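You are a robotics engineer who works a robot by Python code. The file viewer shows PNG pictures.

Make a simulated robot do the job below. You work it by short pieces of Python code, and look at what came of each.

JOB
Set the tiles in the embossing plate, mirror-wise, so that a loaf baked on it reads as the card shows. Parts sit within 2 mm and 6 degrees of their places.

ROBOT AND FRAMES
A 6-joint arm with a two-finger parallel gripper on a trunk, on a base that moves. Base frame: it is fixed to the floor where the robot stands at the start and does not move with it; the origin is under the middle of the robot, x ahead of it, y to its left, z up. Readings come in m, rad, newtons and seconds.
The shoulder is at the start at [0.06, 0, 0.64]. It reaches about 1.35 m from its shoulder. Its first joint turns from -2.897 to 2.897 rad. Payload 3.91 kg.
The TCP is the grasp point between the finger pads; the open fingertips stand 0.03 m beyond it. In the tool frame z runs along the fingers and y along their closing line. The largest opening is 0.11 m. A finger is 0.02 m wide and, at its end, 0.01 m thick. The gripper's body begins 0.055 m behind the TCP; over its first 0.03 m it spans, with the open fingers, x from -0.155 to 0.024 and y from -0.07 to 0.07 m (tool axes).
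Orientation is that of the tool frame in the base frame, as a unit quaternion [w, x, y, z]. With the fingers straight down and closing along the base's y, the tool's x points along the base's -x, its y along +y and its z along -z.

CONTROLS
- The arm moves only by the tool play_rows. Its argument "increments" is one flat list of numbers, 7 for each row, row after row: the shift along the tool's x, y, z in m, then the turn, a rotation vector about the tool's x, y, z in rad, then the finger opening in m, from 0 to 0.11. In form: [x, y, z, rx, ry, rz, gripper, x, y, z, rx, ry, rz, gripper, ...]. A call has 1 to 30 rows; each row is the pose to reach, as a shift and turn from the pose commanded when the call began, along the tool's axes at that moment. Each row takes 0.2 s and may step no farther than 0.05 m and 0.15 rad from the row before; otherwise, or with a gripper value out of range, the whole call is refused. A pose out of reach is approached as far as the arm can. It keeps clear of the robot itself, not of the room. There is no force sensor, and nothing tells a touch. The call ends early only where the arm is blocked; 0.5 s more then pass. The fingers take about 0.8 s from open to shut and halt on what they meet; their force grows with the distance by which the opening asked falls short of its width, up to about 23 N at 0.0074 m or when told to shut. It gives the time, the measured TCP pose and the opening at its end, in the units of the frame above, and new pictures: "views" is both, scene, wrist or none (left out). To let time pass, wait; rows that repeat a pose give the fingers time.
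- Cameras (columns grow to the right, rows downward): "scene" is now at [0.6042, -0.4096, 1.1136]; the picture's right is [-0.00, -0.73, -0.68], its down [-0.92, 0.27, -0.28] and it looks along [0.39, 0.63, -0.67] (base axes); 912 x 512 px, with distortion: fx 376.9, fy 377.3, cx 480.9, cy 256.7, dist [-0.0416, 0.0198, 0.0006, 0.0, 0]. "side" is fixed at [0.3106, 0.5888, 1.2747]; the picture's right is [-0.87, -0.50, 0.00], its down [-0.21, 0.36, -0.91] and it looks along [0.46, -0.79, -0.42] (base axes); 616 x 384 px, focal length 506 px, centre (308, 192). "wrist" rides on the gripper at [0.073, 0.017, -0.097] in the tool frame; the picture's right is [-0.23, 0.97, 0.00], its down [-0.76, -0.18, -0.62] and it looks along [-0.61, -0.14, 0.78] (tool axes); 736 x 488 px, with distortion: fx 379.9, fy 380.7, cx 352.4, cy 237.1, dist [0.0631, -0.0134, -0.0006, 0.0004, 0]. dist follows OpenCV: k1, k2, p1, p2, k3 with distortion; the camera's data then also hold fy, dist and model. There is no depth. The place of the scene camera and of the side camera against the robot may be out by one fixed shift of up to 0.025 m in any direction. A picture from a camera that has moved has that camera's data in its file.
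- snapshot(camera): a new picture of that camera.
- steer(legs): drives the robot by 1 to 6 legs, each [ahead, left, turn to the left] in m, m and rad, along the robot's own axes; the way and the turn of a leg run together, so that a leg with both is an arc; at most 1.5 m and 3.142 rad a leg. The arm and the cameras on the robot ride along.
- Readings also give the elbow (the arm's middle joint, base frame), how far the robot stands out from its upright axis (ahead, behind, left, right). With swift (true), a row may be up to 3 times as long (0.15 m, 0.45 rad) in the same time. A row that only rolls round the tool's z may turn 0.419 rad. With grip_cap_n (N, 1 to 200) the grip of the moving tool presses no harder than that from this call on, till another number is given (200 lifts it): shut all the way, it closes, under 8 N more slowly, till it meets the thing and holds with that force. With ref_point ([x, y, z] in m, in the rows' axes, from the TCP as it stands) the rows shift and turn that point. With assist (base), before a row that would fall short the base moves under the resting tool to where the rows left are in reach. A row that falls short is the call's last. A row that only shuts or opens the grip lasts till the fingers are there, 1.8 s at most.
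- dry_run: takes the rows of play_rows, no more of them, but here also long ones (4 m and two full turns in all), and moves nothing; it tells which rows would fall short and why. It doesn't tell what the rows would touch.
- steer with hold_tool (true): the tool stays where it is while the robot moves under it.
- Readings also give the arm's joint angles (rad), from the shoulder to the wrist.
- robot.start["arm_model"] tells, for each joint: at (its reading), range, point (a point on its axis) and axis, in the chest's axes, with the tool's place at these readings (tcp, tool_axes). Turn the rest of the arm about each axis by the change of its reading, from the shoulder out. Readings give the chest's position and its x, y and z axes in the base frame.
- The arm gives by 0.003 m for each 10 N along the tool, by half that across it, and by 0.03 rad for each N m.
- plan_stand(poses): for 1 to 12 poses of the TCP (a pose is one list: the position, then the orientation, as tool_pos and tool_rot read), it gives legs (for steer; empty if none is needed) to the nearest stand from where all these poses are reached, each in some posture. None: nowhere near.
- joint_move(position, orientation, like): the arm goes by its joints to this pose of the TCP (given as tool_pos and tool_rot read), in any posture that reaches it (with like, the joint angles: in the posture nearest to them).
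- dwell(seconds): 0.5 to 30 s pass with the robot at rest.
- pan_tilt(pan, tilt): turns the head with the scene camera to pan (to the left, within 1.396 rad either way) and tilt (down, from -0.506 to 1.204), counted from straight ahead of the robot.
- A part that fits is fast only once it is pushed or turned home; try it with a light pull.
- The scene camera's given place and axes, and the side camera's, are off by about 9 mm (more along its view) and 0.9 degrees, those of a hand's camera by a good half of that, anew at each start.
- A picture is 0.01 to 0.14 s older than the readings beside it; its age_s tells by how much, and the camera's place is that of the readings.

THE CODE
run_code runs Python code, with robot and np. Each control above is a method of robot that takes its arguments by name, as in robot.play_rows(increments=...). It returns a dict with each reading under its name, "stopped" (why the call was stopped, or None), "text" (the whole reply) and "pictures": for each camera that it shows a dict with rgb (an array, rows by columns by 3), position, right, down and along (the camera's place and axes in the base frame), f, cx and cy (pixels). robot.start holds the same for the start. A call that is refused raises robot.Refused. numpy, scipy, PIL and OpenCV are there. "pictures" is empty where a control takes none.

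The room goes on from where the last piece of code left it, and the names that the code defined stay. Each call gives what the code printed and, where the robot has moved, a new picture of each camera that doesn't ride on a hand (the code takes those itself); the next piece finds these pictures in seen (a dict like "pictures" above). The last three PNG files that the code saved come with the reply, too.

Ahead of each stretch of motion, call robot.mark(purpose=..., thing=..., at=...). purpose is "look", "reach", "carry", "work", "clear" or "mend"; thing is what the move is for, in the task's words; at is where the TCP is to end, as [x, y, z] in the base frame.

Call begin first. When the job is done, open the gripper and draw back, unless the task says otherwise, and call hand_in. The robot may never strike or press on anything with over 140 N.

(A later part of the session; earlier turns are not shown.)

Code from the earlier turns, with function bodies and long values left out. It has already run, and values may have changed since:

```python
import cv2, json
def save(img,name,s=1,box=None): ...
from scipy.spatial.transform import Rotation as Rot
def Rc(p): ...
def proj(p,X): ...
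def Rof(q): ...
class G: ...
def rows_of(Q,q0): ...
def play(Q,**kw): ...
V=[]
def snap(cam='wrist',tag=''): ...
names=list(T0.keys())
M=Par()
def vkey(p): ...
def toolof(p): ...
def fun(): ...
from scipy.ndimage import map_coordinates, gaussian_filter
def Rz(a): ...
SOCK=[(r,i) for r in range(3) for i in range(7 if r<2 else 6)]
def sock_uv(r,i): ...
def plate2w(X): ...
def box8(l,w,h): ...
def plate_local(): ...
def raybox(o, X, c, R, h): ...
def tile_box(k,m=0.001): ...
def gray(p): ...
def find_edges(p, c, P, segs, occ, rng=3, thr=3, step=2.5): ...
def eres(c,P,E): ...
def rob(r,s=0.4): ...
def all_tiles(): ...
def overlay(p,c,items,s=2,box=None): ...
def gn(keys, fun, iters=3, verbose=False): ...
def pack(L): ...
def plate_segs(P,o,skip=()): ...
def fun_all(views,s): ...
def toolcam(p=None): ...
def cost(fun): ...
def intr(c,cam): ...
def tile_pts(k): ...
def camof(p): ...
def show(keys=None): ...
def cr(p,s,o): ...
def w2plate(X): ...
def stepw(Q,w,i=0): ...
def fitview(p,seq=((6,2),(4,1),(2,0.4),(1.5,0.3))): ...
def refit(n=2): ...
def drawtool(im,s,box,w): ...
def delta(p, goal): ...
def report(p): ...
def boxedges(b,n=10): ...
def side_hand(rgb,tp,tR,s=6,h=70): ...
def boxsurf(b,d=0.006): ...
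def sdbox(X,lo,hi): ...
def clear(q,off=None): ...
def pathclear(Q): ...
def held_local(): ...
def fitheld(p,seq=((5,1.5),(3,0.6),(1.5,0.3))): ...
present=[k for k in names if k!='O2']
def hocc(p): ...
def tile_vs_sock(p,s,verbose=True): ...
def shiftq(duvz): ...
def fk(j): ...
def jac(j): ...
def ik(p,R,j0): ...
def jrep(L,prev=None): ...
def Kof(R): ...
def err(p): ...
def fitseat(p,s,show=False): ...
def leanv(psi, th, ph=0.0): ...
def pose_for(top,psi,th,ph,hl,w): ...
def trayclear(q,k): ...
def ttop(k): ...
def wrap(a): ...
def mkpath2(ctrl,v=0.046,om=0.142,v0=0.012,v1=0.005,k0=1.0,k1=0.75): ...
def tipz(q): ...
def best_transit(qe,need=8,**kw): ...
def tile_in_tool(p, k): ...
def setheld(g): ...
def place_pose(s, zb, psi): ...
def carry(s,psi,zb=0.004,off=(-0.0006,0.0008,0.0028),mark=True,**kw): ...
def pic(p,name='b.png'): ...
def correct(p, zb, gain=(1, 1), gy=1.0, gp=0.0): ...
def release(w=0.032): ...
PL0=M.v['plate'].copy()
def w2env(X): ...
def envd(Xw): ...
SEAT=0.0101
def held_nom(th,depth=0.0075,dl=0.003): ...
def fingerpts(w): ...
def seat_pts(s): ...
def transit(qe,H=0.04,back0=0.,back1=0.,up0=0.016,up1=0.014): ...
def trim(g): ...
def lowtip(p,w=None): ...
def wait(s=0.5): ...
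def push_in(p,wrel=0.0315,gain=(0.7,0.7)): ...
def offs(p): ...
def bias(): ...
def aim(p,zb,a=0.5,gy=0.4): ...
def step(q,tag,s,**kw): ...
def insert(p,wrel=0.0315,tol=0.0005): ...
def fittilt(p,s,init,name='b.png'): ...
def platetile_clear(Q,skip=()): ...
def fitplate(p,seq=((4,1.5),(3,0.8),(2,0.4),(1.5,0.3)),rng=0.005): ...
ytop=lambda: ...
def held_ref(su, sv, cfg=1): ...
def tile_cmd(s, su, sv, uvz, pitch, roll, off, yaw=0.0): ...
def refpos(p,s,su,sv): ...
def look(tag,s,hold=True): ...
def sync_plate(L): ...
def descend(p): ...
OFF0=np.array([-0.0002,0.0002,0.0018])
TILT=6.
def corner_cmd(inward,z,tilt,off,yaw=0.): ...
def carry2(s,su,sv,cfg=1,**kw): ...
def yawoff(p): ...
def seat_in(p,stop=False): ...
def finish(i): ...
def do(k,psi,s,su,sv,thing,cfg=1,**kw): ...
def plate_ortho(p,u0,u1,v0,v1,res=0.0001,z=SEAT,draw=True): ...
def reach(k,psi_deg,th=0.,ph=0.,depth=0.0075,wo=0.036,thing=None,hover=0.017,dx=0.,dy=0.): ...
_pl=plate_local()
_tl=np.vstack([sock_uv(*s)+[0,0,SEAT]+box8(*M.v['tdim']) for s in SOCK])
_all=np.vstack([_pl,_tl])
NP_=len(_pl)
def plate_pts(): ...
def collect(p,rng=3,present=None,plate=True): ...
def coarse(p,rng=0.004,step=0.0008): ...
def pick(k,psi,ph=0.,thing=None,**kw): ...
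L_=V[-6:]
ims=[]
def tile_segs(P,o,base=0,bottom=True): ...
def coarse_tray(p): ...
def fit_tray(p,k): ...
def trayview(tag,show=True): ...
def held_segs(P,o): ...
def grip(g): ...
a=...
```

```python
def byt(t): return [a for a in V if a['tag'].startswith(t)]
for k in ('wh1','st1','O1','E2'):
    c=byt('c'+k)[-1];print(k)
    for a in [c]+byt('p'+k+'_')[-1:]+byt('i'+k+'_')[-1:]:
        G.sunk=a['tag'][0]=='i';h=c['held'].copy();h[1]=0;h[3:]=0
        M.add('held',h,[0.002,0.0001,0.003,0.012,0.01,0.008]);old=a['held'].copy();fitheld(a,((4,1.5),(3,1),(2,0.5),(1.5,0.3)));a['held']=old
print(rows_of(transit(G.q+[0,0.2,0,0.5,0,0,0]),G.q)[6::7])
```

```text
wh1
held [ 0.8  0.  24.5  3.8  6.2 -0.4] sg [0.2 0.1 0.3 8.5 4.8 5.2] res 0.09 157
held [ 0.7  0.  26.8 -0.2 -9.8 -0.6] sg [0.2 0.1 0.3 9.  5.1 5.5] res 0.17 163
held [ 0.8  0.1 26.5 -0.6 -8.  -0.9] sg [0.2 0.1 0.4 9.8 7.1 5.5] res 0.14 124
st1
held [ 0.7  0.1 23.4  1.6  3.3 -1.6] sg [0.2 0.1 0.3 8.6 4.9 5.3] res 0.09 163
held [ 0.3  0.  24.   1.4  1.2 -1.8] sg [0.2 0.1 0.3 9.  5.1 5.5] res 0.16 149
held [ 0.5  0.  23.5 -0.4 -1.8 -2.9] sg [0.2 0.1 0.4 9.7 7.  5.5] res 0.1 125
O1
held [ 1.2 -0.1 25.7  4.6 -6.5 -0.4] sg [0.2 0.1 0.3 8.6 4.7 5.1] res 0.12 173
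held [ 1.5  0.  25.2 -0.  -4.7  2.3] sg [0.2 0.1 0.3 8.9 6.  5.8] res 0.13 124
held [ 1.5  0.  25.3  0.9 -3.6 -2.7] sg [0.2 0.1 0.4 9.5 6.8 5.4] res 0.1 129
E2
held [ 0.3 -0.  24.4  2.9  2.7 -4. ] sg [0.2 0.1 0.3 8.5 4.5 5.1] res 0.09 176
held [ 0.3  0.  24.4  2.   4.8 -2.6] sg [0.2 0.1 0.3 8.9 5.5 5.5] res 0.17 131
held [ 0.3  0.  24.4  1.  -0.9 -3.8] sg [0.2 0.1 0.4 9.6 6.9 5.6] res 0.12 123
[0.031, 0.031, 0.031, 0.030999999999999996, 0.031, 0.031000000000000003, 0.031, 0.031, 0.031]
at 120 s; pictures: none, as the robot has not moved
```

```python
def rows_of(Q,q0):
    Ra=Rof(q0);out=[]
    for q in Q:
        out+=list(Ra.T@(q[:3]-q0[:3]))+list(Rot.from_matrix(Ra.T@Rof(q)).as_rotvec())+[round(float(np.clip(q[6],0,0.11)),4)]
    return [float(a) for a in out]
def grip(g):
    J=G.job;tp,tR=toolof(g);e=tR@(g['d']-J['hl']);el=g['d']-J['hl']
    assert -0.0028<e[2]<0.002 and abs(el[0])<0.0031 and abs(el[1])<0.0035,('off',e)
    J['hl']=J['hl']*[1,0,1];setheld(g);M.pr['held'][1][1]=0.0002;q=G.q.copy();q[6]=0.008;play([q],grip_cap_n=16)
    c=snap('wrist','c'+J['k']);fitheld(c,((4,1.5),(3,1),(2,0.5),(1.5,0.3)));M.pr['held'][0][:]=M.v['held'];M.pr['held'][0][1]=0;M.pr['held'][1][:]=[0.00025,0.0001,0.0006,0.012,0.008,0.008]
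    save(overlay(c,toolcam(),[(held_local(),c['Eh'])],3,(270,110,420,250)),'c.png')
    assert 0.0215<G.last['width']<0.0255 and abs(M.v['held'][1])<0.0003,'held'
    present.remove(J['k']);return c
def seat_in(p):
    J=G.job;s=J['s'];off=offs(p).copy();off[2]=0.4*off[2]+0.6*OFF0[2]
    rd=p['tp']-p['q'][:3];off[:2]-=0.25*(rd[:2]-OFF0[:2]);yw=-0.5*yawoff(p)
    Q=[corner_cmd(a,z,t,off,yw) for a,z,t in ((1.1,0.5,TILT),(1.0,-1.4,TILT),(-0.5,-1.7,TILT),(-0.8,-2.6,4),(-0.6,-4.0,2),(0.0,J.get('zf',-5.6),0))]
    assert pathclear(np.array(Q))[0]>2
    play(Q);G.sunk=True;h0=M.v['held'].copy();M.pr['held'][0][:]=h0;M.pr['held'][1][:]=[0.001,0.0002,0.0005,0.03,0.05,0.008]
    i=look('i'+J['k']+'_',s);pic(i,'a.png');G.p=i
    dh=(M.v['held']-h0)*1e3;print('slip in grip',dh.round(1),'edge points',len(i['Eh']))
    assert i['B'][4:,2].max()<-0.0022 and max(abs(i['ang']))<2.5 and abs(dh[2])<0.8 and abs(dh[0])<0.8 and len(i['Eh'])>70,'not in'
    return i
def do(k,psi,s,su,sv,thing,cfg=1,**kw):
    pick(k,psi,thing=thing,**kw);p=carry2(s,su,sv,cfg);G.p=p
    lc=refpos(p,s,su,sv);assert abs(lc[0]-su*11.05)<2.8 and abs(lc[1]-sv*9.05)<2.8 and lc[2]>0.3
    assert np.median(abs(eres(toolcam(),held_local(),p['Eh'])))<0.3,'held fit'
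    i=seat_in(p);return finish(i)
r_=do('H1',-2,(1,4),1,-1,'tile H')
```

```text
transit rows 16 clear mid (30.4, 'scam') all (30.4, 'scam') back (0, 0)
t=123.9 n=16 pos [0.7064 0.024  0.842 ] err mm [0.5 3.9 2.6] rot mrad [-3.9  4.1  4.7] w 0.0363 j7 0.065 
hH1_90 true [0.7064 0.0231 0.8411] fit-cmd [0.55 2.96 1.77] read-cmd [0.5 3.9 2.6] rot [-5.   2.6 -0.5]
   tray edges 517 median 0.25 good 0.8 sg [0.07 0.08 0.09]
H1 moved vs map mm/deg [-0.1  0.3 -0. ] top in tool [ 0.77 -2.16 41.78] n 172 res 0.06
Traceback (most recent call last):
  File "code70", line 26, in do
    pick(k,psi,thing=thing,**kw);p=carry2(s,su,sv,cfg);G.p=p
    ~~~~^^^^^^^^^^^^^^^^^^^^^^^^
  File "code66", line 55, in pick
    p=reach(k,psi,0.,ph,thing=thing,**kw);g=descend(p)
  File "code64", line 10, in reach
    play(Q);return trayview('h'+k)
                   ~~~~~~~~^^^^^^^
  File "code68", line 40, in trayview
    assert p['res']<0.22 and np.abs((p['t']-M.v['t'+k])[:2]).max()<0.0005,'tray fit'
           ^^^^^^^^^^^^^^^^^^^^^^^^^^^^^^^^^^^^^^^^^^^^^^^^^^^^^^^^^^^^^^
AssertionError: tray fit
at 124 s; pictures: scene, side, a.png
```

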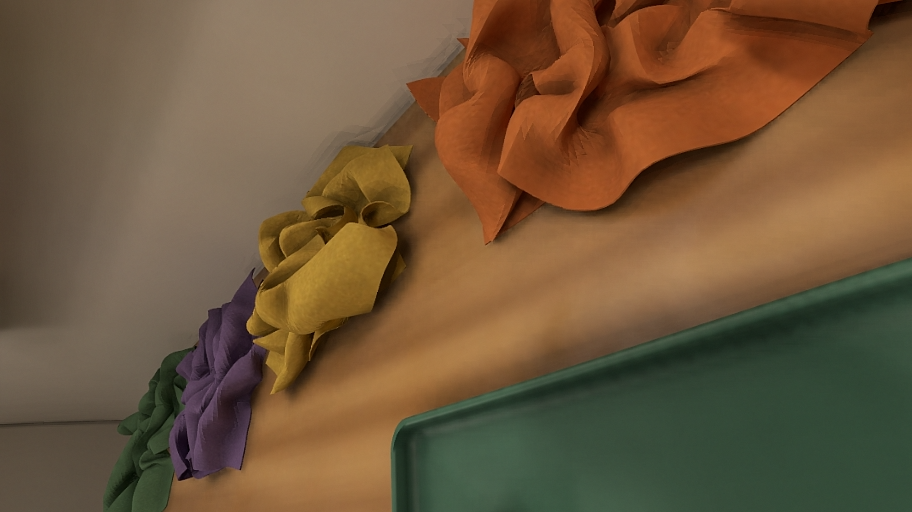

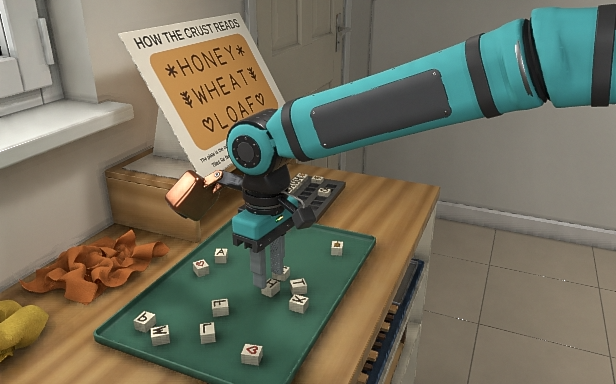

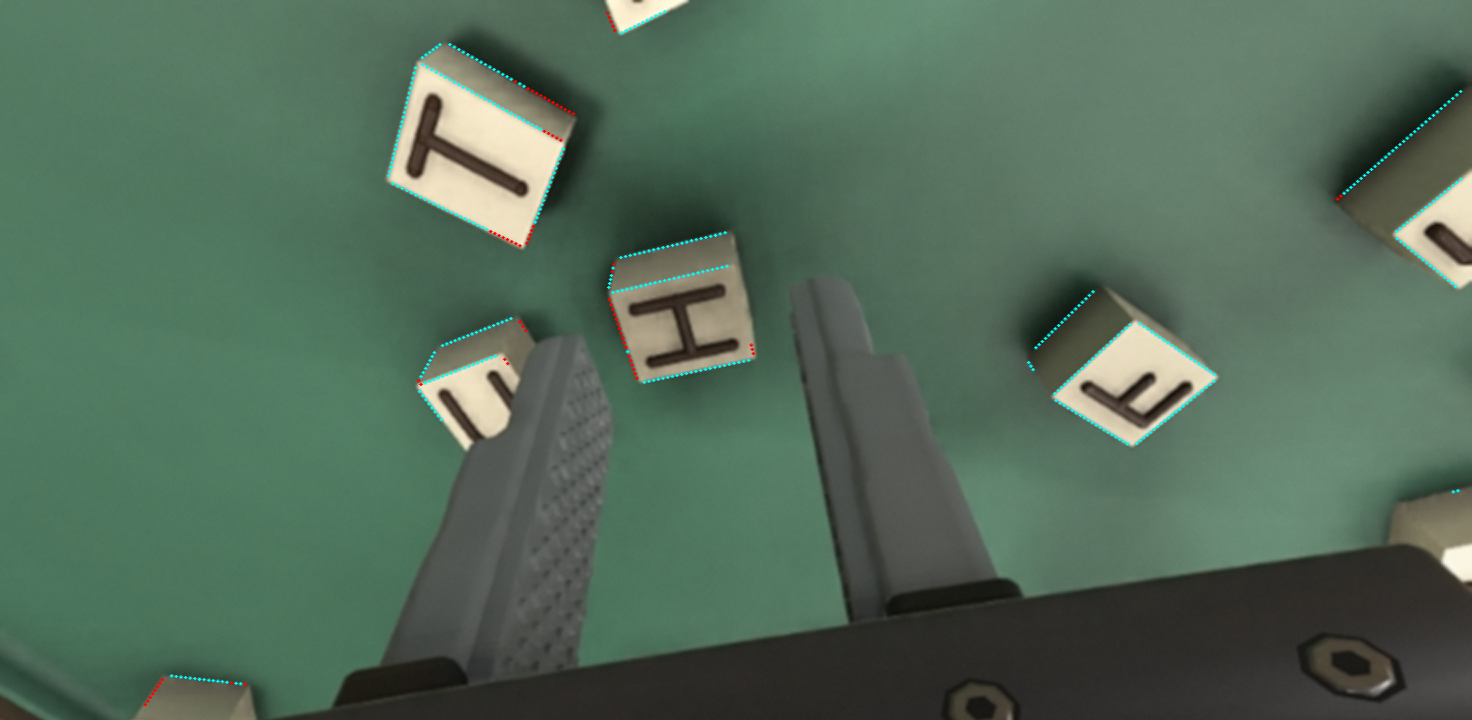

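```python
def fit_tray(p,k):
    key=vkey(p);M.v[key][:]=0;M.pr[key][1][:3]=[.0015,.0015,.001];M.v[key][:3]=-coarse_tray(p)
    for rng,s in ((3,1.0),(2,0.5),(1.5,0.3)):
        collect(p,rng);ks=[key]
        if rng<3:
            ids,cn=np.unique((p['Et'][:,0]//8).astype(int),return_counts=True)
            for i,n in zip(ids,cn):
                if n>20: M.add('t'+names[i],M.v['t'+names[i]],[0.0002,0.0002,0.006]);ks.append('t'+names[i])
        gn(ks,lambda:fun_all([p],s),2)
    r=abs(eres(camof(p),all_tiles(),p['Et']));p['res']=np.median(r);report(p);print('   tray edges',len(r),'median',p['res'].round(2),'good',(r<0.5).mean().round(2),'sg',(M.sg[key][:3]*1e3).round(2))
    p['d']=tile_in_tool(p,k)
def from_hover(p):
    g=descend(p);tp,tR=toolof(g);e=tR@(g['d']-G.job['hl'])
    if not -0.0028<e[2]<0.002 or np.hypot(*e[:2])>0.003: g=trim(g)
    return grip(g)
def put(s,su,sv,cfg=1):
    p=carry2(s,su,sv,cfg);G.p=p
    lc=refpos(p,s,su,sv);assert abs(lc[0]-su*11.05)<2.8 and abs(lc[1]-sv*9.05)<2.8 and lc[2]>0.3
    assert np.median(abs(eres(toolcam(),held_local(),p['Eh'])))<0.3,'held fit'
    i=seat_in(p);return finish(i)
p=G.p;fit_tray(p,'H1');from_hover(p);r_=put((1,4),1,-1)
```

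```text
hH1_90 true [0.7064 0.0227 0.8413] fit-cmd [0.57 2.61 1.91] read-cmd [0.5 3.9 2.6] rot [-2.4  4.5  2.4]
   tray edges 522 median 0.08 good 0.98 sg [0.09 0.11 0.13]
H1 moved vs map mm/deg [-0. -0.  0.] top in tool [ 0.72 -2.18 41.92] n 171 res 0.08
finger room (6.5, 'U') shelf (71.1, 'scam')
t=124.8 n=3 pos [0.7045 0.0185 0.8269] err mm [-0.4  0.7  4.4] rot mrad [0.1 4.  1.3] w 0.0363 j7 0.058 
gH1_91 true [0.7043 0.0197 0.8255] fit-cmd [-0.56  1.82  3.06] read-cmd [-0.4  0.7  4.4] rot [-1.4  5.3  1.8]
   tray edges 484 median 0.11 good 0.98 sg [0.13 0.13 0.15]
H1 moved vs map mm/deg [-0. -0.  0.] top in tool [-1.22  0.84 26.15] n 197 res 0.12
want [ 0.  0. 25.]
held prior [-1.2  0.  26.2 -1.5 -5.2  0. ]
t=125.7 n=1 pos [0.705  0.0188 0.8265] err mm [0.1 1.  4. ] rot mrad [-4.1 -3.9  3.3] w 0.0231 j7 0.059 
held [-1.8 -0.  26.1  6.8  0.3 -1.1] sg [ 0.1  0.1  0.1 11.9  5.2  6.7] res 0.2 166
transit rows 17 clear mid (31.2, 'scam') all (31.2, 'scam') back (0, 0)
fingers to set tiles 14.1
t=129.7 n=17 pos [ 0.8508 -0.355   0.8409] err mm [-0.3 -1.1  4.2] rot mrad [ 0.1  2.3 -0.9] w 0.0231 j7 -2.159 
held [-1.7 -0.  25.8 13.  -3.  -0.6] sg [0.1 0.1 0.2 8.9 4.8 5.4] res 0.12 142
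pH1_93 true [ 0.8511 -0.3548  0.8386] fit-cmd [-0.08 -0.96  1.93] read-cmd [-0.3 -1.1  4.2] rot [ 2.4  5.5 -1.9]
   plate edges 704 median 0.14 good 0.92 sg mm [0.08 0.05 0.05]
tile bottom centre - socket (u,v,z mm) [-0.88 -0.35  6.56] yaw,pitch(far up),roll [ 0.16 -5.93  6.36]
low corner [ 10.88 -10.16   3.38]
t=131.4 n=6 pos [ 0.8462 -0.3509  0.8276] err mm [-1.1 -0.9  1.5] rot mrad [ 1.7 -7.  -5.3] w 0.0231 j7 -2.142 
held [-1.7 -0.  25.7 14.7 -5.8 -0.2] sg [ 0.2  0.1  0.4 14.7  9.5  6.3] res 0.11 120
iH1_94 true [ 0.8465 -0.3504  0.8271] fit-cmd [-0.8  -0.4   0.99] read-cmd [-1.1 -0.9  1.5] rot [ 2.8 -4.1 -6.9]
   plate edges 722 median 0.16 good 0.9 sg mm [0.06 0.04 0.05]
tile bottom centre - socket (u,v,z mm) [-0.26  0.16 -5.56] yaw,pitch(far up),roll [-0.36  0.35  0.28]
slip in grip [ 0.1  0.  -0.1  1.7 -2.8  0.4] edge points 120
t=132.1 n=1 pos [ 0.8455 -0.3503  0.8285] err mm [-1.8 -0.3  2.4] rot mrad [ 4.1 -1.1  3.1] w 0.0312 j7 -2.147 
rH1_95 true [ 0.8462 -0.3499  0.8271] fit-cmd [-1.02  0.14  0.93] read-cmd [-1.8 -0.3  2.4] rot [4.2 2.6 0.5]
   plate edges 749 median 0.16 good 0.89 sg mm [0.06 0.04 0.05]
seat (1, 4) uvz mm [-0.09  0.16 -0.17] deg [ 0.5  0.1 -0.1] sg [0.1 0.3 0.5] 138
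plate now from start (mm, deg) [-32.   3.] 1.74
at 132 s; pictures: scene, side, c.png, a.png, b.png
```

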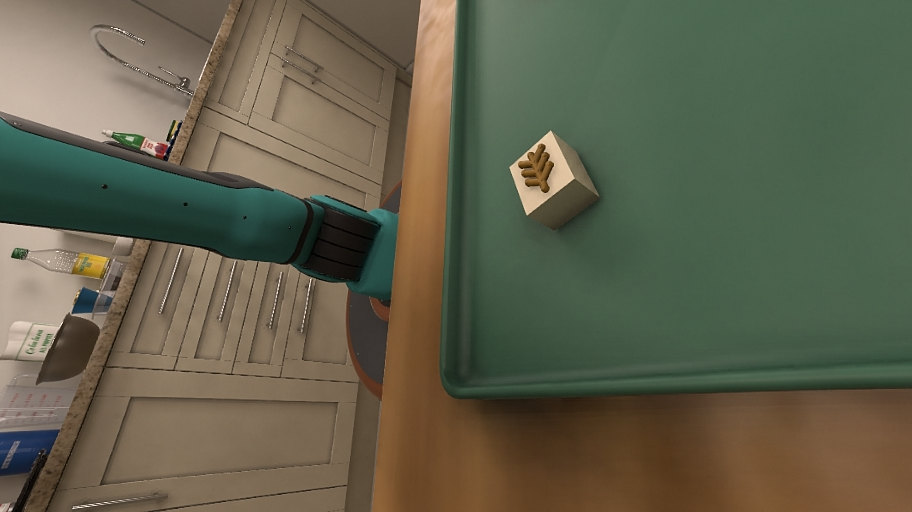

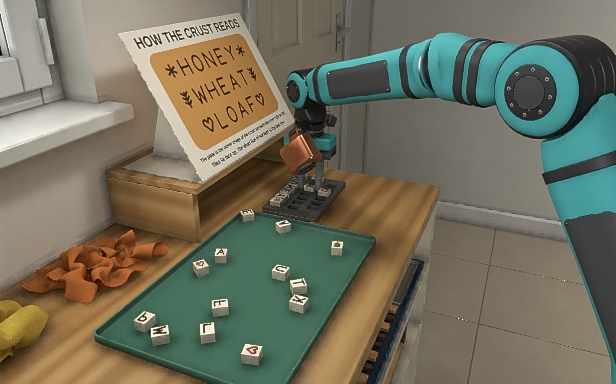

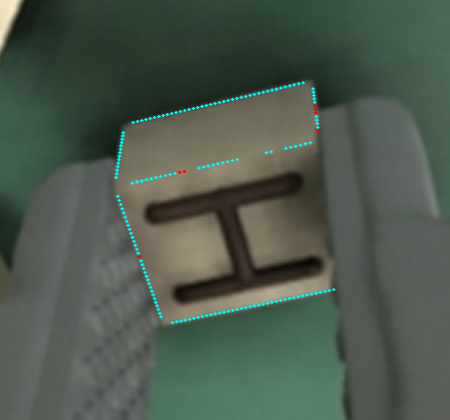

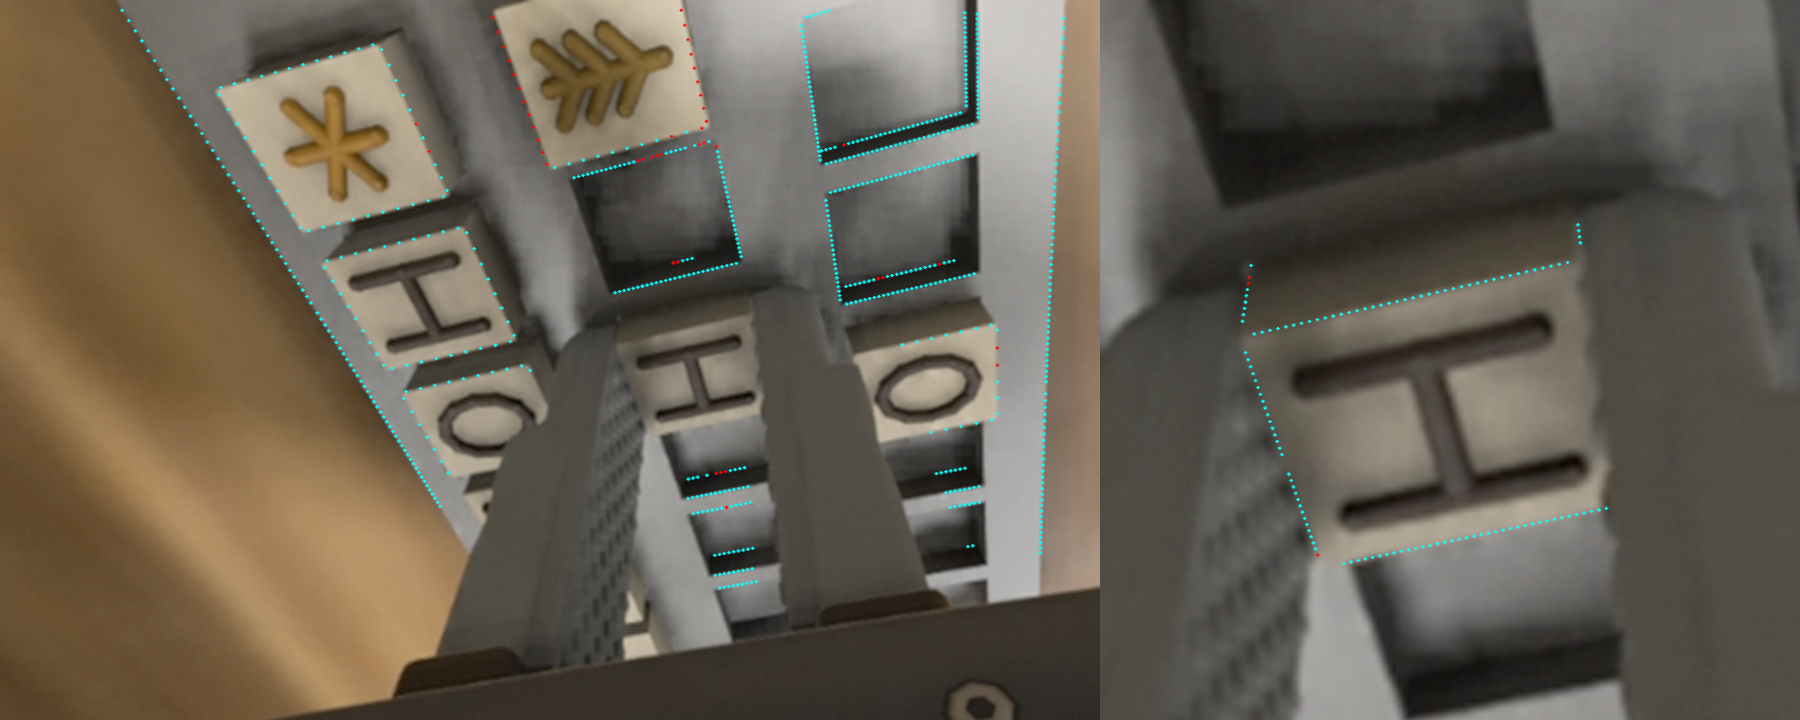

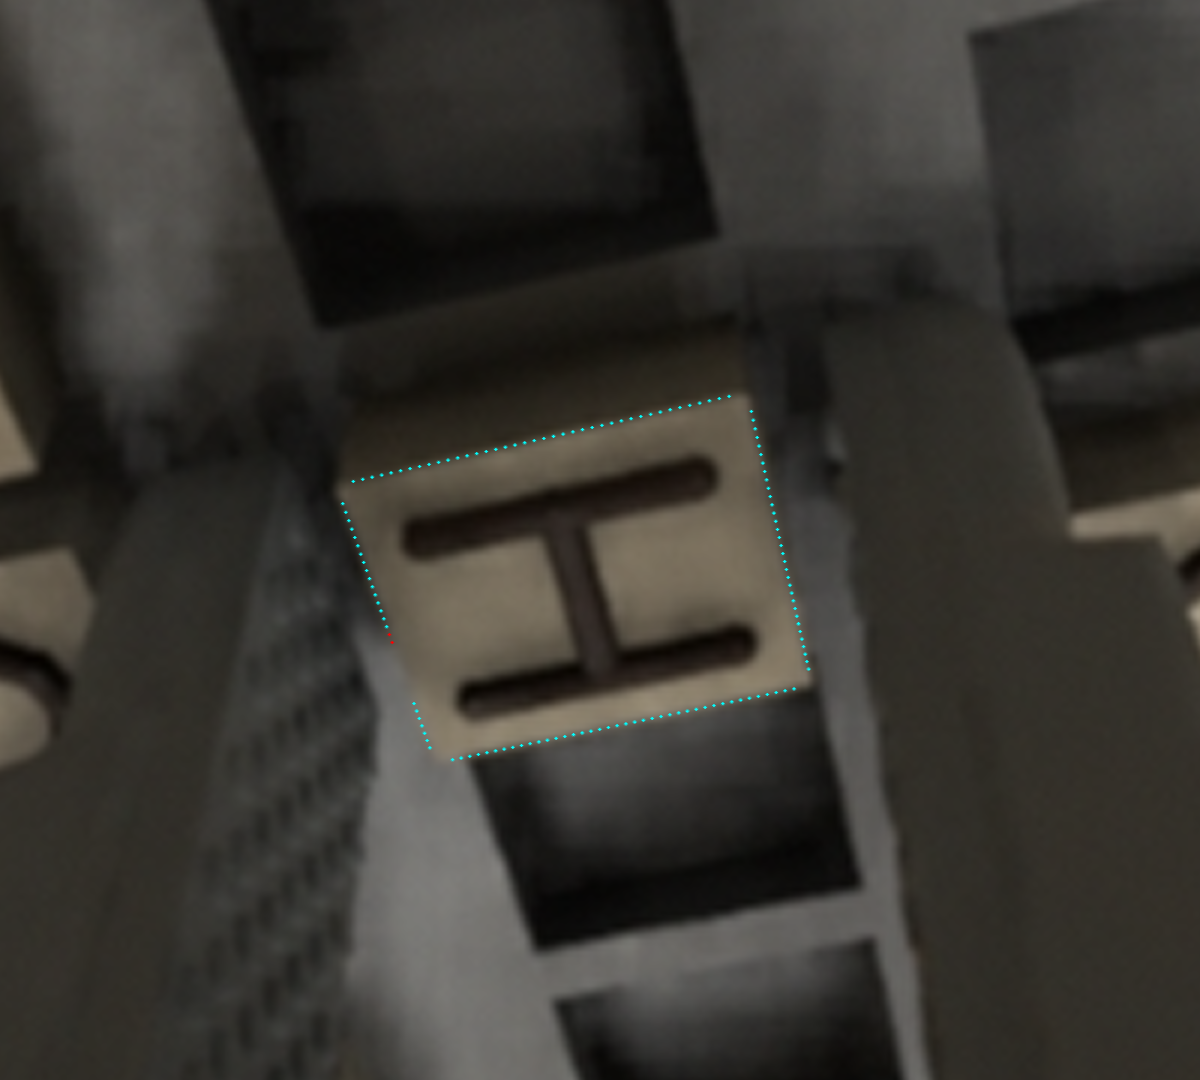

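```python
import inspect
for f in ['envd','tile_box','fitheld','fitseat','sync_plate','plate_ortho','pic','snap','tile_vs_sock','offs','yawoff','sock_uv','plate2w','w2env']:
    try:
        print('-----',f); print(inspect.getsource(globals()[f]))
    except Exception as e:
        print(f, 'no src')
for k in present: print(k, M.v['t'+k].round(4), np.degrees(M.v['t'+k][2]).round(1))
print(M.v['plate'],PL0,OFF0,TILT)
```

```text
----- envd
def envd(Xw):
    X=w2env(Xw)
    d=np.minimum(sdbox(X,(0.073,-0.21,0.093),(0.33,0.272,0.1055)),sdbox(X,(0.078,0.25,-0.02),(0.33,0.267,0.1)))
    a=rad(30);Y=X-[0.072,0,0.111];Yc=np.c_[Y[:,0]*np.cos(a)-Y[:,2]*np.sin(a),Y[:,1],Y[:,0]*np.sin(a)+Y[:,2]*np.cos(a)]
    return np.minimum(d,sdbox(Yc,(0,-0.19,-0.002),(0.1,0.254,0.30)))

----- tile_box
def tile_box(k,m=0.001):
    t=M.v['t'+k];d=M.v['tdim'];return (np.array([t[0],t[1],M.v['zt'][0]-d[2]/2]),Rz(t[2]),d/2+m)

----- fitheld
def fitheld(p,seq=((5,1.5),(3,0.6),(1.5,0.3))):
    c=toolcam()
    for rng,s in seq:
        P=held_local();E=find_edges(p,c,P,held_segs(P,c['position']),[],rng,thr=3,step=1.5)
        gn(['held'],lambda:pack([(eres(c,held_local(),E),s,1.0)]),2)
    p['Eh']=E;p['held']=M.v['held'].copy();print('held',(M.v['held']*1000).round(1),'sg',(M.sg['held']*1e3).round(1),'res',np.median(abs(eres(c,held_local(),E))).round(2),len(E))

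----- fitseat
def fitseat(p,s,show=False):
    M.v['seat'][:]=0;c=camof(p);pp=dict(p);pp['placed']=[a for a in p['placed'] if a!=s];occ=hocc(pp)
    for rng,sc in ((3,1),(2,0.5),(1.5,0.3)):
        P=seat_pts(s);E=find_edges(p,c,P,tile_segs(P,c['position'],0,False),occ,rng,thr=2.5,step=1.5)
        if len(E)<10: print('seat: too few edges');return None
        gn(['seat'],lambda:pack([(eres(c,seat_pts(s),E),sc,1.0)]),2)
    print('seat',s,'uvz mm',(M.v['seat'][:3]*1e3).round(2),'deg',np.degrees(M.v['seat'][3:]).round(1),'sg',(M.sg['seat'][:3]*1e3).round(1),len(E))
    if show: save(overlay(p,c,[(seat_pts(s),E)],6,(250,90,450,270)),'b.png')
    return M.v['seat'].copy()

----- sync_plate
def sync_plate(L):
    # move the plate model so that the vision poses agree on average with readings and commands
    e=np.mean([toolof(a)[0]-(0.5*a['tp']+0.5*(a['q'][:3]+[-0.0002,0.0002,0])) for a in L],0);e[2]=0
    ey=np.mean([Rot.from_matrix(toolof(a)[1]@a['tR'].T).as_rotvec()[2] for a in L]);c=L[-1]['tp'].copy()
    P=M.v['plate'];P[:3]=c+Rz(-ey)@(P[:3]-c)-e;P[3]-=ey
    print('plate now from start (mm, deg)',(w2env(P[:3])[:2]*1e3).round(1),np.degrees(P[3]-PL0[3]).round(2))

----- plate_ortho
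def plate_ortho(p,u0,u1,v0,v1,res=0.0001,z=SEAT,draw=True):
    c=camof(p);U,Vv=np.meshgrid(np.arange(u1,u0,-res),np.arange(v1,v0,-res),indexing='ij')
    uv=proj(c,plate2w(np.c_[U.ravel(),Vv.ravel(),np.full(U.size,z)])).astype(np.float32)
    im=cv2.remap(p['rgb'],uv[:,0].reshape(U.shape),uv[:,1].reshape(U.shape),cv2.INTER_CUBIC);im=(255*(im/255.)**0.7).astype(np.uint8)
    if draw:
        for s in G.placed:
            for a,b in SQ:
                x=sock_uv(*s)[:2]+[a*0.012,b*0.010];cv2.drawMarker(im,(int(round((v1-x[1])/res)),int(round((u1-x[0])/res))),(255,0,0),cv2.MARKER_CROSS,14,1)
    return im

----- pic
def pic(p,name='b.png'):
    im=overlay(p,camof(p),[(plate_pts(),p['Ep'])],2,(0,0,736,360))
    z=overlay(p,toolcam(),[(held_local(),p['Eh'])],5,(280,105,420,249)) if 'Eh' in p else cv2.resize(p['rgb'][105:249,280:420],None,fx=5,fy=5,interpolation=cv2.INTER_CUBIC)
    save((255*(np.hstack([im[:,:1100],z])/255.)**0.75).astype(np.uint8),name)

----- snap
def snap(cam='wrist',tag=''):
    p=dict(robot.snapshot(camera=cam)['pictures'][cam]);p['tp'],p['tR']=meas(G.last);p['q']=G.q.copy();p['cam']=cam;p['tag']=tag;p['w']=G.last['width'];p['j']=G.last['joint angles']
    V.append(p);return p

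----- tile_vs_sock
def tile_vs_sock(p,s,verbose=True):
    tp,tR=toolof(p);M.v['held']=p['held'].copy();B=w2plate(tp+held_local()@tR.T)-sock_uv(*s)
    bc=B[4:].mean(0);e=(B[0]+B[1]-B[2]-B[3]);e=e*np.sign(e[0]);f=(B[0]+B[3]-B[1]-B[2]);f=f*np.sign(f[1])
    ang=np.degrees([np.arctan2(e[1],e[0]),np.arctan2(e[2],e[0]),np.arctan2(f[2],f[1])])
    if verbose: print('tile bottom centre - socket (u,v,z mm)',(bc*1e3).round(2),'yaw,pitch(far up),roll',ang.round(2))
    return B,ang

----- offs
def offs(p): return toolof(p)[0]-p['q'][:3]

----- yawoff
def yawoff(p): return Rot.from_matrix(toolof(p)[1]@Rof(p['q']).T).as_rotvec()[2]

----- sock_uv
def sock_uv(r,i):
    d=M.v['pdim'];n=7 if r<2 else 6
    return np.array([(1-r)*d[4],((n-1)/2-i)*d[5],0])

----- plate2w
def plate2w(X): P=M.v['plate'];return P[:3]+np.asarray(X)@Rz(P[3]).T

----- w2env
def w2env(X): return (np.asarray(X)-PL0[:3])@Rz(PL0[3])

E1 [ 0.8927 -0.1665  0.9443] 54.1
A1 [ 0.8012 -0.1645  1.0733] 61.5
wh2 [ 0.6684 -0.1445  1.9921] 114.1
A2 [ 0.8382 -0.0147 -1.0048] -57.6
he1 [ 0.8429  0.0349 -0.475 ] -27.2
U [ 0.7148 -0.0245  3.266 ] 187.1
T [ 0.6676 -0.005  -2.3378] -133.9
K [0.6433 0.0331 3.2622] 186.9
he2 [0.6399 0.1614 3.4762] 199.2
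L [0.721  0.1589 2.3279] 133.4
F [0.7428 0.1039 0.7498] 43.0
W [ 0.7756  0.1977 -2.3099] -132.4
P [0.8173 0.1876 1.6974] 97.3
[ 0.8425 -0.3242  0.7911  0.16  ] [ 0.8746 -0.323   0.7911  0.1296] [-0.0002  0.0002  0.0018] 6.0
at 132 s; pictures: none, as the robot has not moved
```

```python
for cam,n in (('side','a.png'),('scene','b.png'),('wrist','c.png')):
    p_=robot.snapshot(camera=cam)['pictures'][cam]
    save(cv2.resize(p_['rgb'],None,fx=1.7,fy=1.7,interpolation=cv2.INTER_CUBIC),n)
print(G.last['joint angles'])
```

```text
[0.417, 0.487, 0.0, 1.36, -0.009, 1.302, -2.147]
at 132 s; pictures: a.png, b.png, c.png
```

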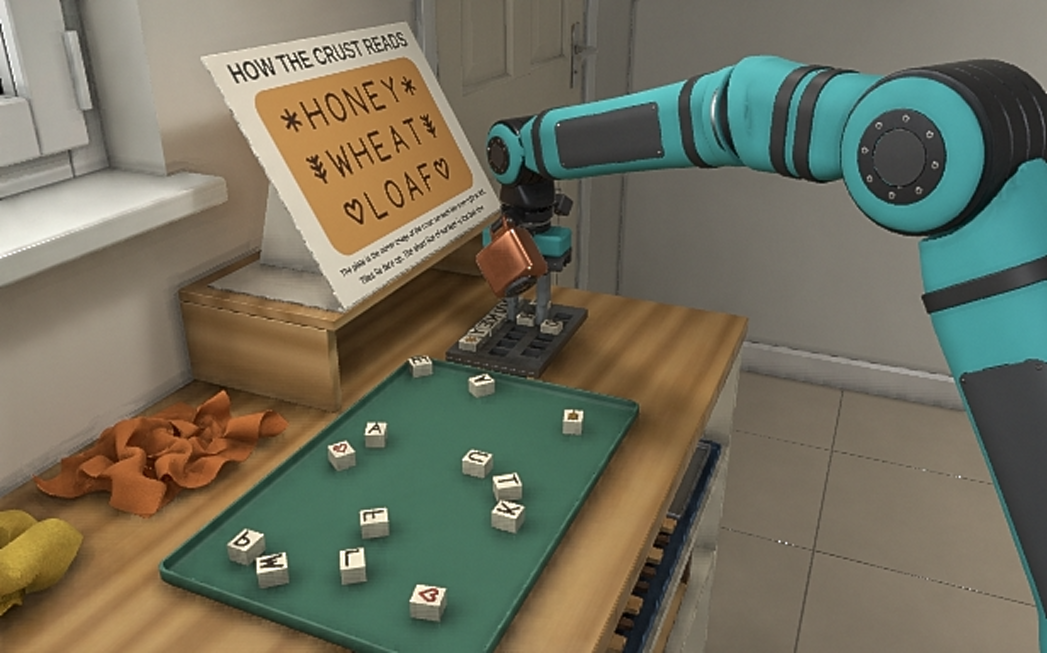

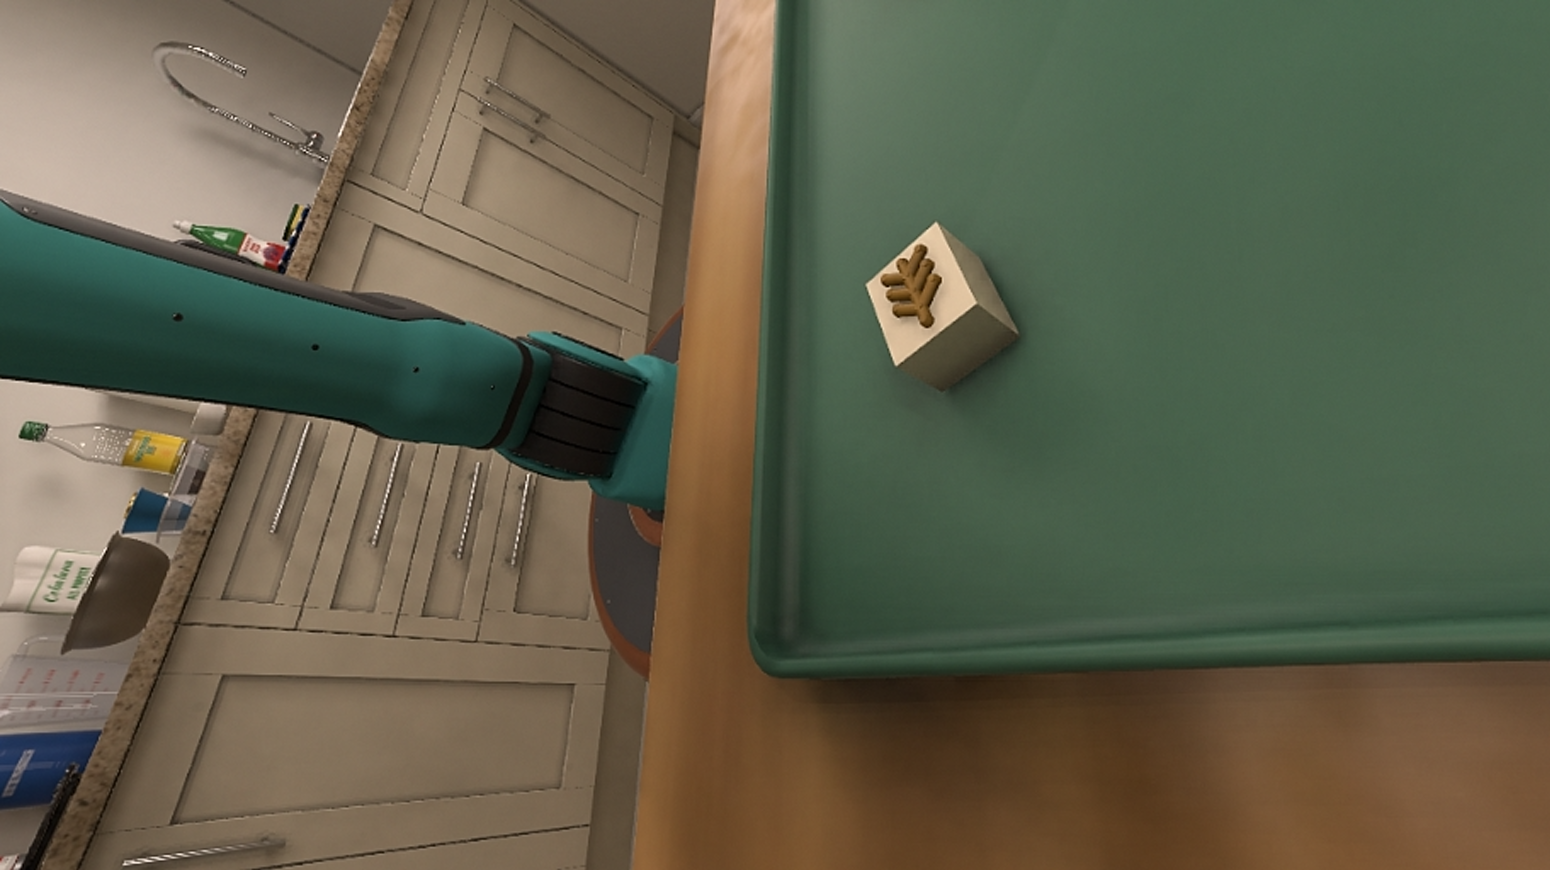

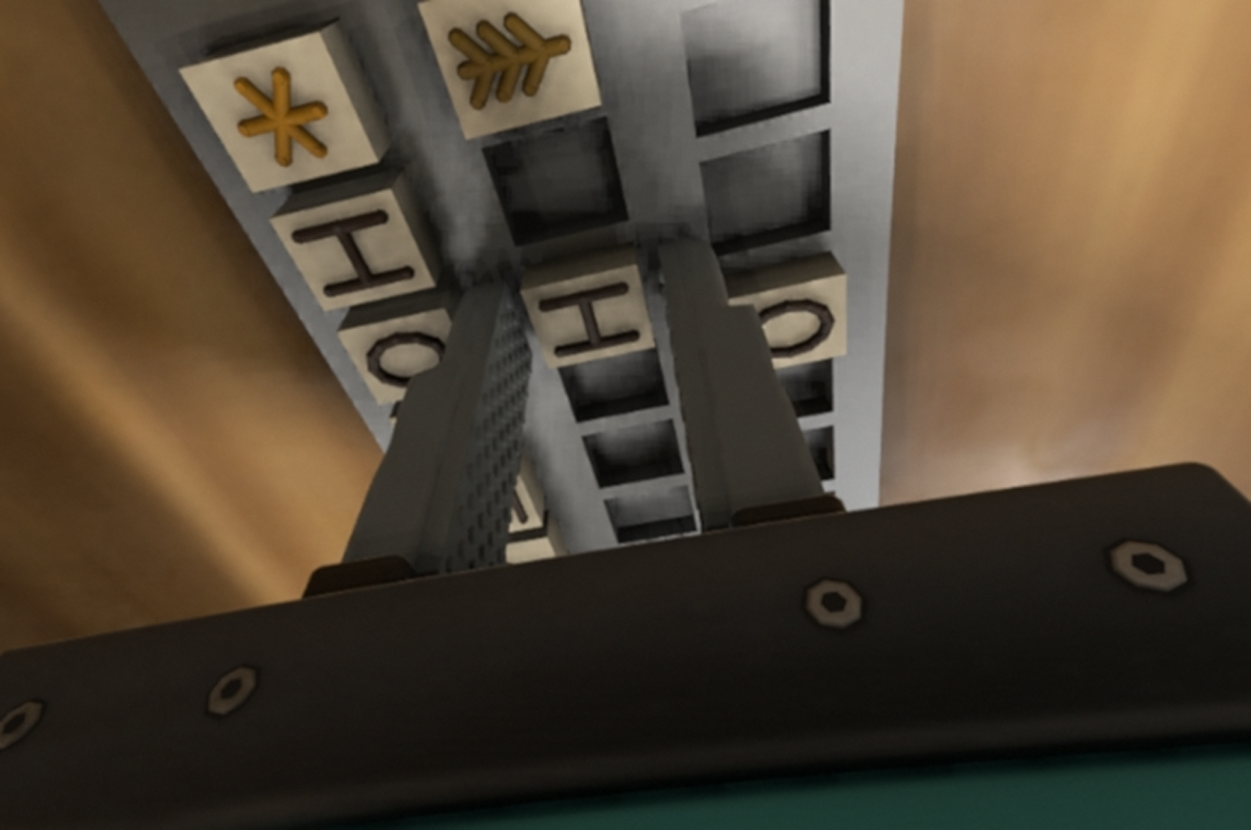

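```python
pick('wh2',24,thing='wheat tile')
p=carry2((1,0),1,-1,-1);G.p=p;pic(p,'a.png')
print(np.median(abs(eres(toolcam(),held_local(),p['Eh']))))
```

```text
transit rows 13 clear mid (58.4, 'body') all (44.3, 'body') back (0, 0)
t=135.0 n=13 pos [ 0.6682 -0.144   0.8413] err mm [-0.5  0.8  1.9] rot mrad [ 0.   0.  -4.1] w 0.0362 j7 -0.649 
hwh2_96 true [ 0.6682 -0.1422  0.8409] fit-cmd [-0.55  2.58  1.53] read-cmd [-0.5  0.8  1.9] rot [ 1.2  0.8 -8.2]
   tray edges 262 median 0.18 good 0.85 sg [0.26 0.22 0.33]
wh2 moved vs map mm/deg [ 0.  -0.1 -0.1] top in tool [ 0.63 -2.96 41.53] n 179 res 0.14
finger room (85.4, 'U') shelf (98.4, 'scam')
t=136.2 n=3 pos [ 0.6694 -0.1477  0.8253] err mm [ 0.1 -0.   2.7] rot mrad [0. 0. 1.] w 0.0362 j7 -0.656 
gwh2_97 true [ 0.6684 -0.1461  0.8241] fit-cmd [-0.86  1.57  1.48] read-cmd [ 0.1 -0.   2.7] rot [-3.  -0.5  0.2]
   tray edges 184 median 0.1 good 0.86 sg [0.24 0.22 0.27]
wh2 moved vs map mm/deg [ 0. -0.  0.] top in tool [-0.72  0.54 24.69] n 199 res 0.06
want [ 0.  0. 25.]
held prior [-0.7  0.  24.7 -3.  -0.8  0. ]
t=137.4 n=1 pos [ 0.6693 -0.1472  0.8246] err mm [-0.   0.5  2. ] rot mrad [-0.4  2.   1. ] w 0.0232 j7 -0.658 
held [-0.4  0.1 24.7  4.2  0.4  0.5] sg [ 0.1  0.1  0.1 12.   4.7  6.7] res 0.11 172
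transit rows 17 clear mid (17.0, 'scam') all (17.0, 'scam') back (0, 0.02)
fingers to set tiles 14.1
t=141.1 n=17 pos [ 0.8343 -0.2533  0.8386] err mm [-0.2 -0.4  3. ] rot mrad [0.2 1.8 1.6] w 0.0232 j7 1.073 
held [-0.4  0.  24.5  4.5  7.7 -1.7] sg [0.1 0.1 0.2 8.5 4.3 5.3] res 0.13 177
pwh2_99 true [ 0.8346 -0.2506  0.8382] fit-cmd [0.1  2.28 2.68] read-cmd [-0.2 -0.4  3. ] rot [-0.3 -0.5  0.8]
   plate edges 223 median 0.11 good 0.91 sg mm [0.15 0.15 0.13]
tile bottom centre - socket (u,v,z mm) [-0.17  2.86  7.17] yaw,pitch(far up),roll [ 0.48 -5.97  6.4 ]
low corner [11.65 -6.88  3.97]
0.12875013467728763
at 141 s; pictures: scene, side, c.png, a.png
```

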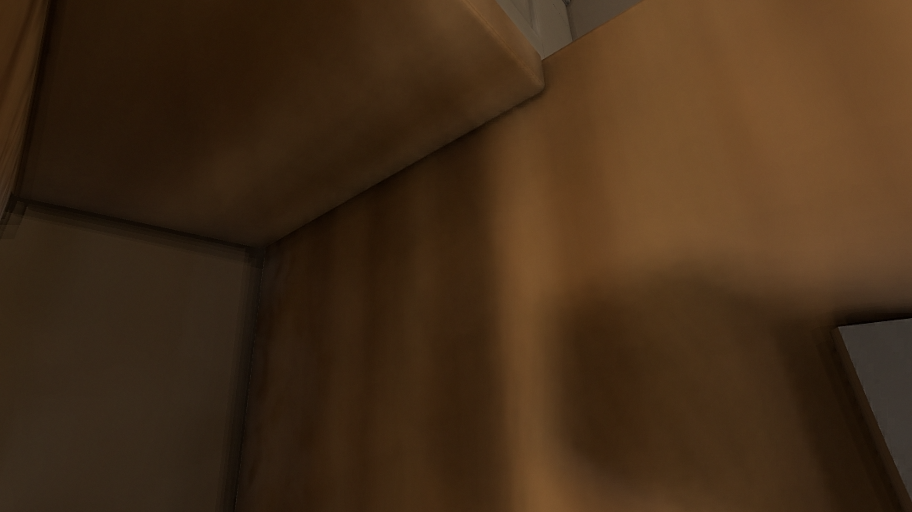

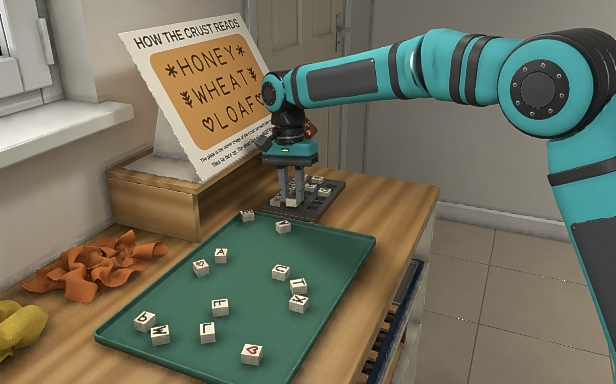

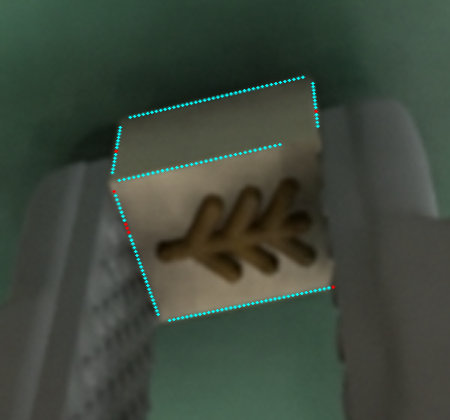

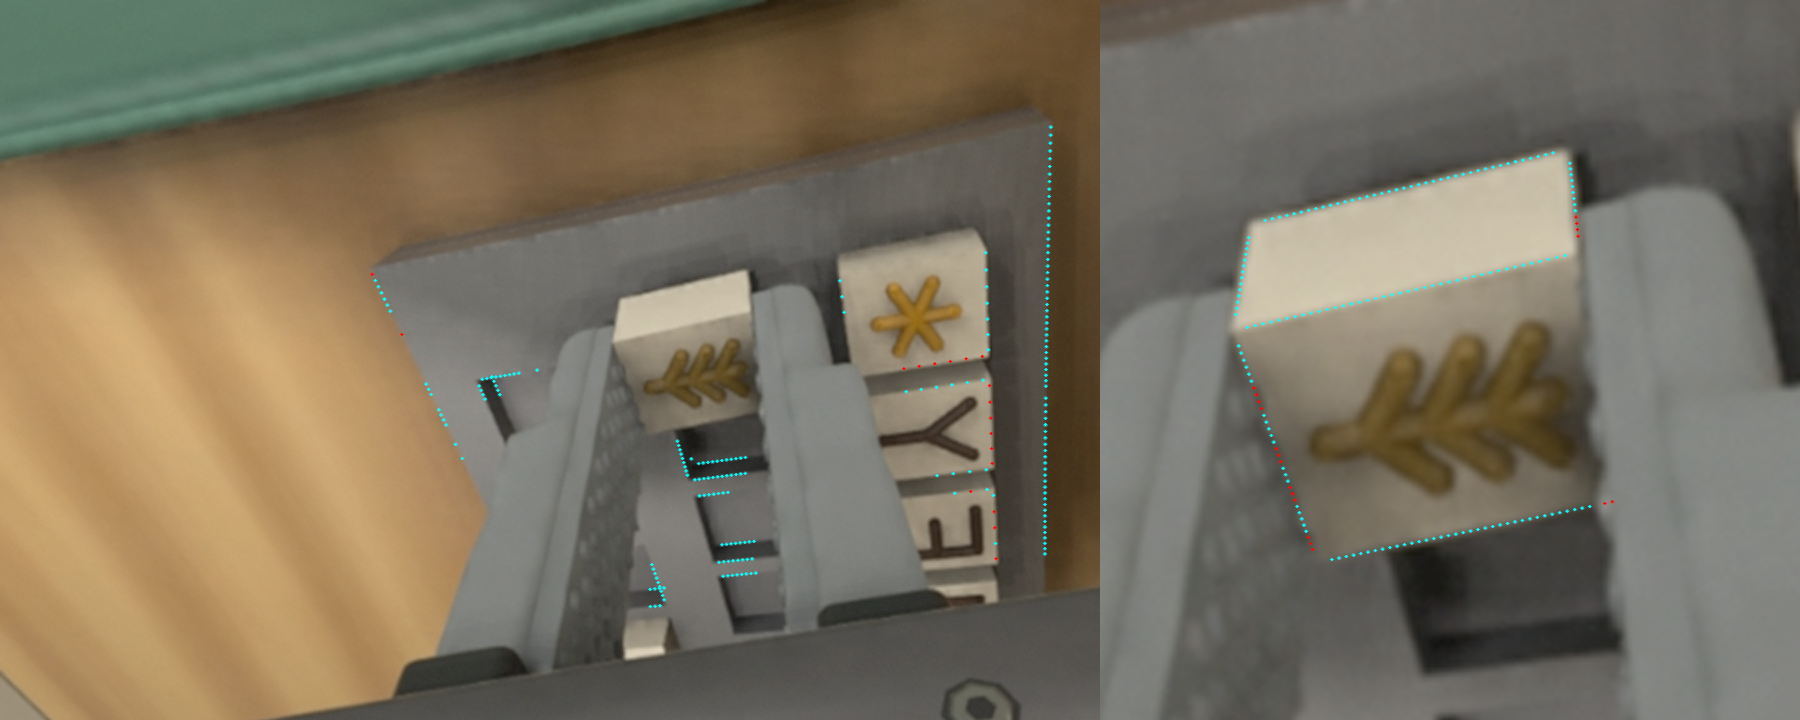

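```python
QB=np.array([0.0003,0.0027,0])
def finish(i):
    r=release(0.031);s=r['seat'];sync_plate([i,r])
    if G.job.get('cfg',1)==-1: M.v['plate'][:3]+=QB;print('plate (P frame)',(w2env(M.v['plate'][:3])[:2]*1e3).round(1))
    G.r=r
    assert s is not None and np.all(abs(s[:2])<0.0009) and abs(s[2])<0.0014 and np.all(abs(np.degrees(s[3:]))<2.5),'seat'
    return r
i=seat_in(G.p);r_=finish(i)
```

```text
t=143.1 n=6 pos [ 0.8297 -0.2526  0.8264] err mm [-0.8 -0.3  1.9] rot mrad [1.4 2.4 3.4] w 0.0232 j7 1.096 
held [-0.5 -0.  24.6 -1.4  8.1 -5. ] sg [ 0.2  0.1  0.4 13.3  8.9  6.3] res 0.1 130
iwh2_100 true [ 0.8301 -0.2492  0.8266] fit-cmd [-0.49  3.08  2.06] read-cmd [-0.8 -0.3  1.9] rot [1.5 0.5 2.7]
   plate edges 406 median 0.17 good 0.91 sg mm [0.13 0.06 0.11]
tile bottom centre - socket (u,v,z mm) [-0.14  0.49 -4.93] yaw,pitch(far up),roll [0.33 0.33 0.11]
slip in grip [-0.1 -0.   0.1 -5.9  0.4 -3.4] edge points 130
t=143.7 n=1 pos [ 0.8307 -0.2508  0.8254] err mm [0.2 1.5 0.9] rot mrad [-0.1  3.7  3.4] w 0.0311 j7 1.098 
rwh2_101 true [ 0.8307 -0.2479  0.8258] fit-cmd [0.13 4.39 1.26] read-cmd [0.2 1.5 0.9] rot [0.6 2.9 2.5]
   plate edges 460 median 0.17 good 0.88 sg mm [0.13 0.05 0.12]
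seat (1, 0) uvz mm [-0.02  1.99  1.67] deg [-4.4 -2.1  1.1] sg [0.1 0.4 0.6] 121
plate now from start (mm, deg) [-32.5  -0.3] 1.79
plate (P frame) [-31.8   2.3]
Traceback (most recent call last):
  File "code77", line 8, in <module>
    i=seat_in(G.p);r_=finish(i)
                      ~~~~~~^^^
  File "code77", line 6, in finish
    assert s is not None and np.all(abs(s[:2])<0.0009) and abs(s[2])<0.0014 and np.all(abs(np.degrees(s[3:]))<2.5),'seat'
           ^^^^^^^^^^^^^^^^^^^^^^^^^^^^^^^^^^^^^^^^^^^^^^^^^^^^^^^^^^^^^^^^^^^^^^^^^^^^^^^^^^^^^^^^^^^^^^^^^^^^^^^
AssertionError: seat
at 144 s; pictures: scene, side, a.png, b.png
```

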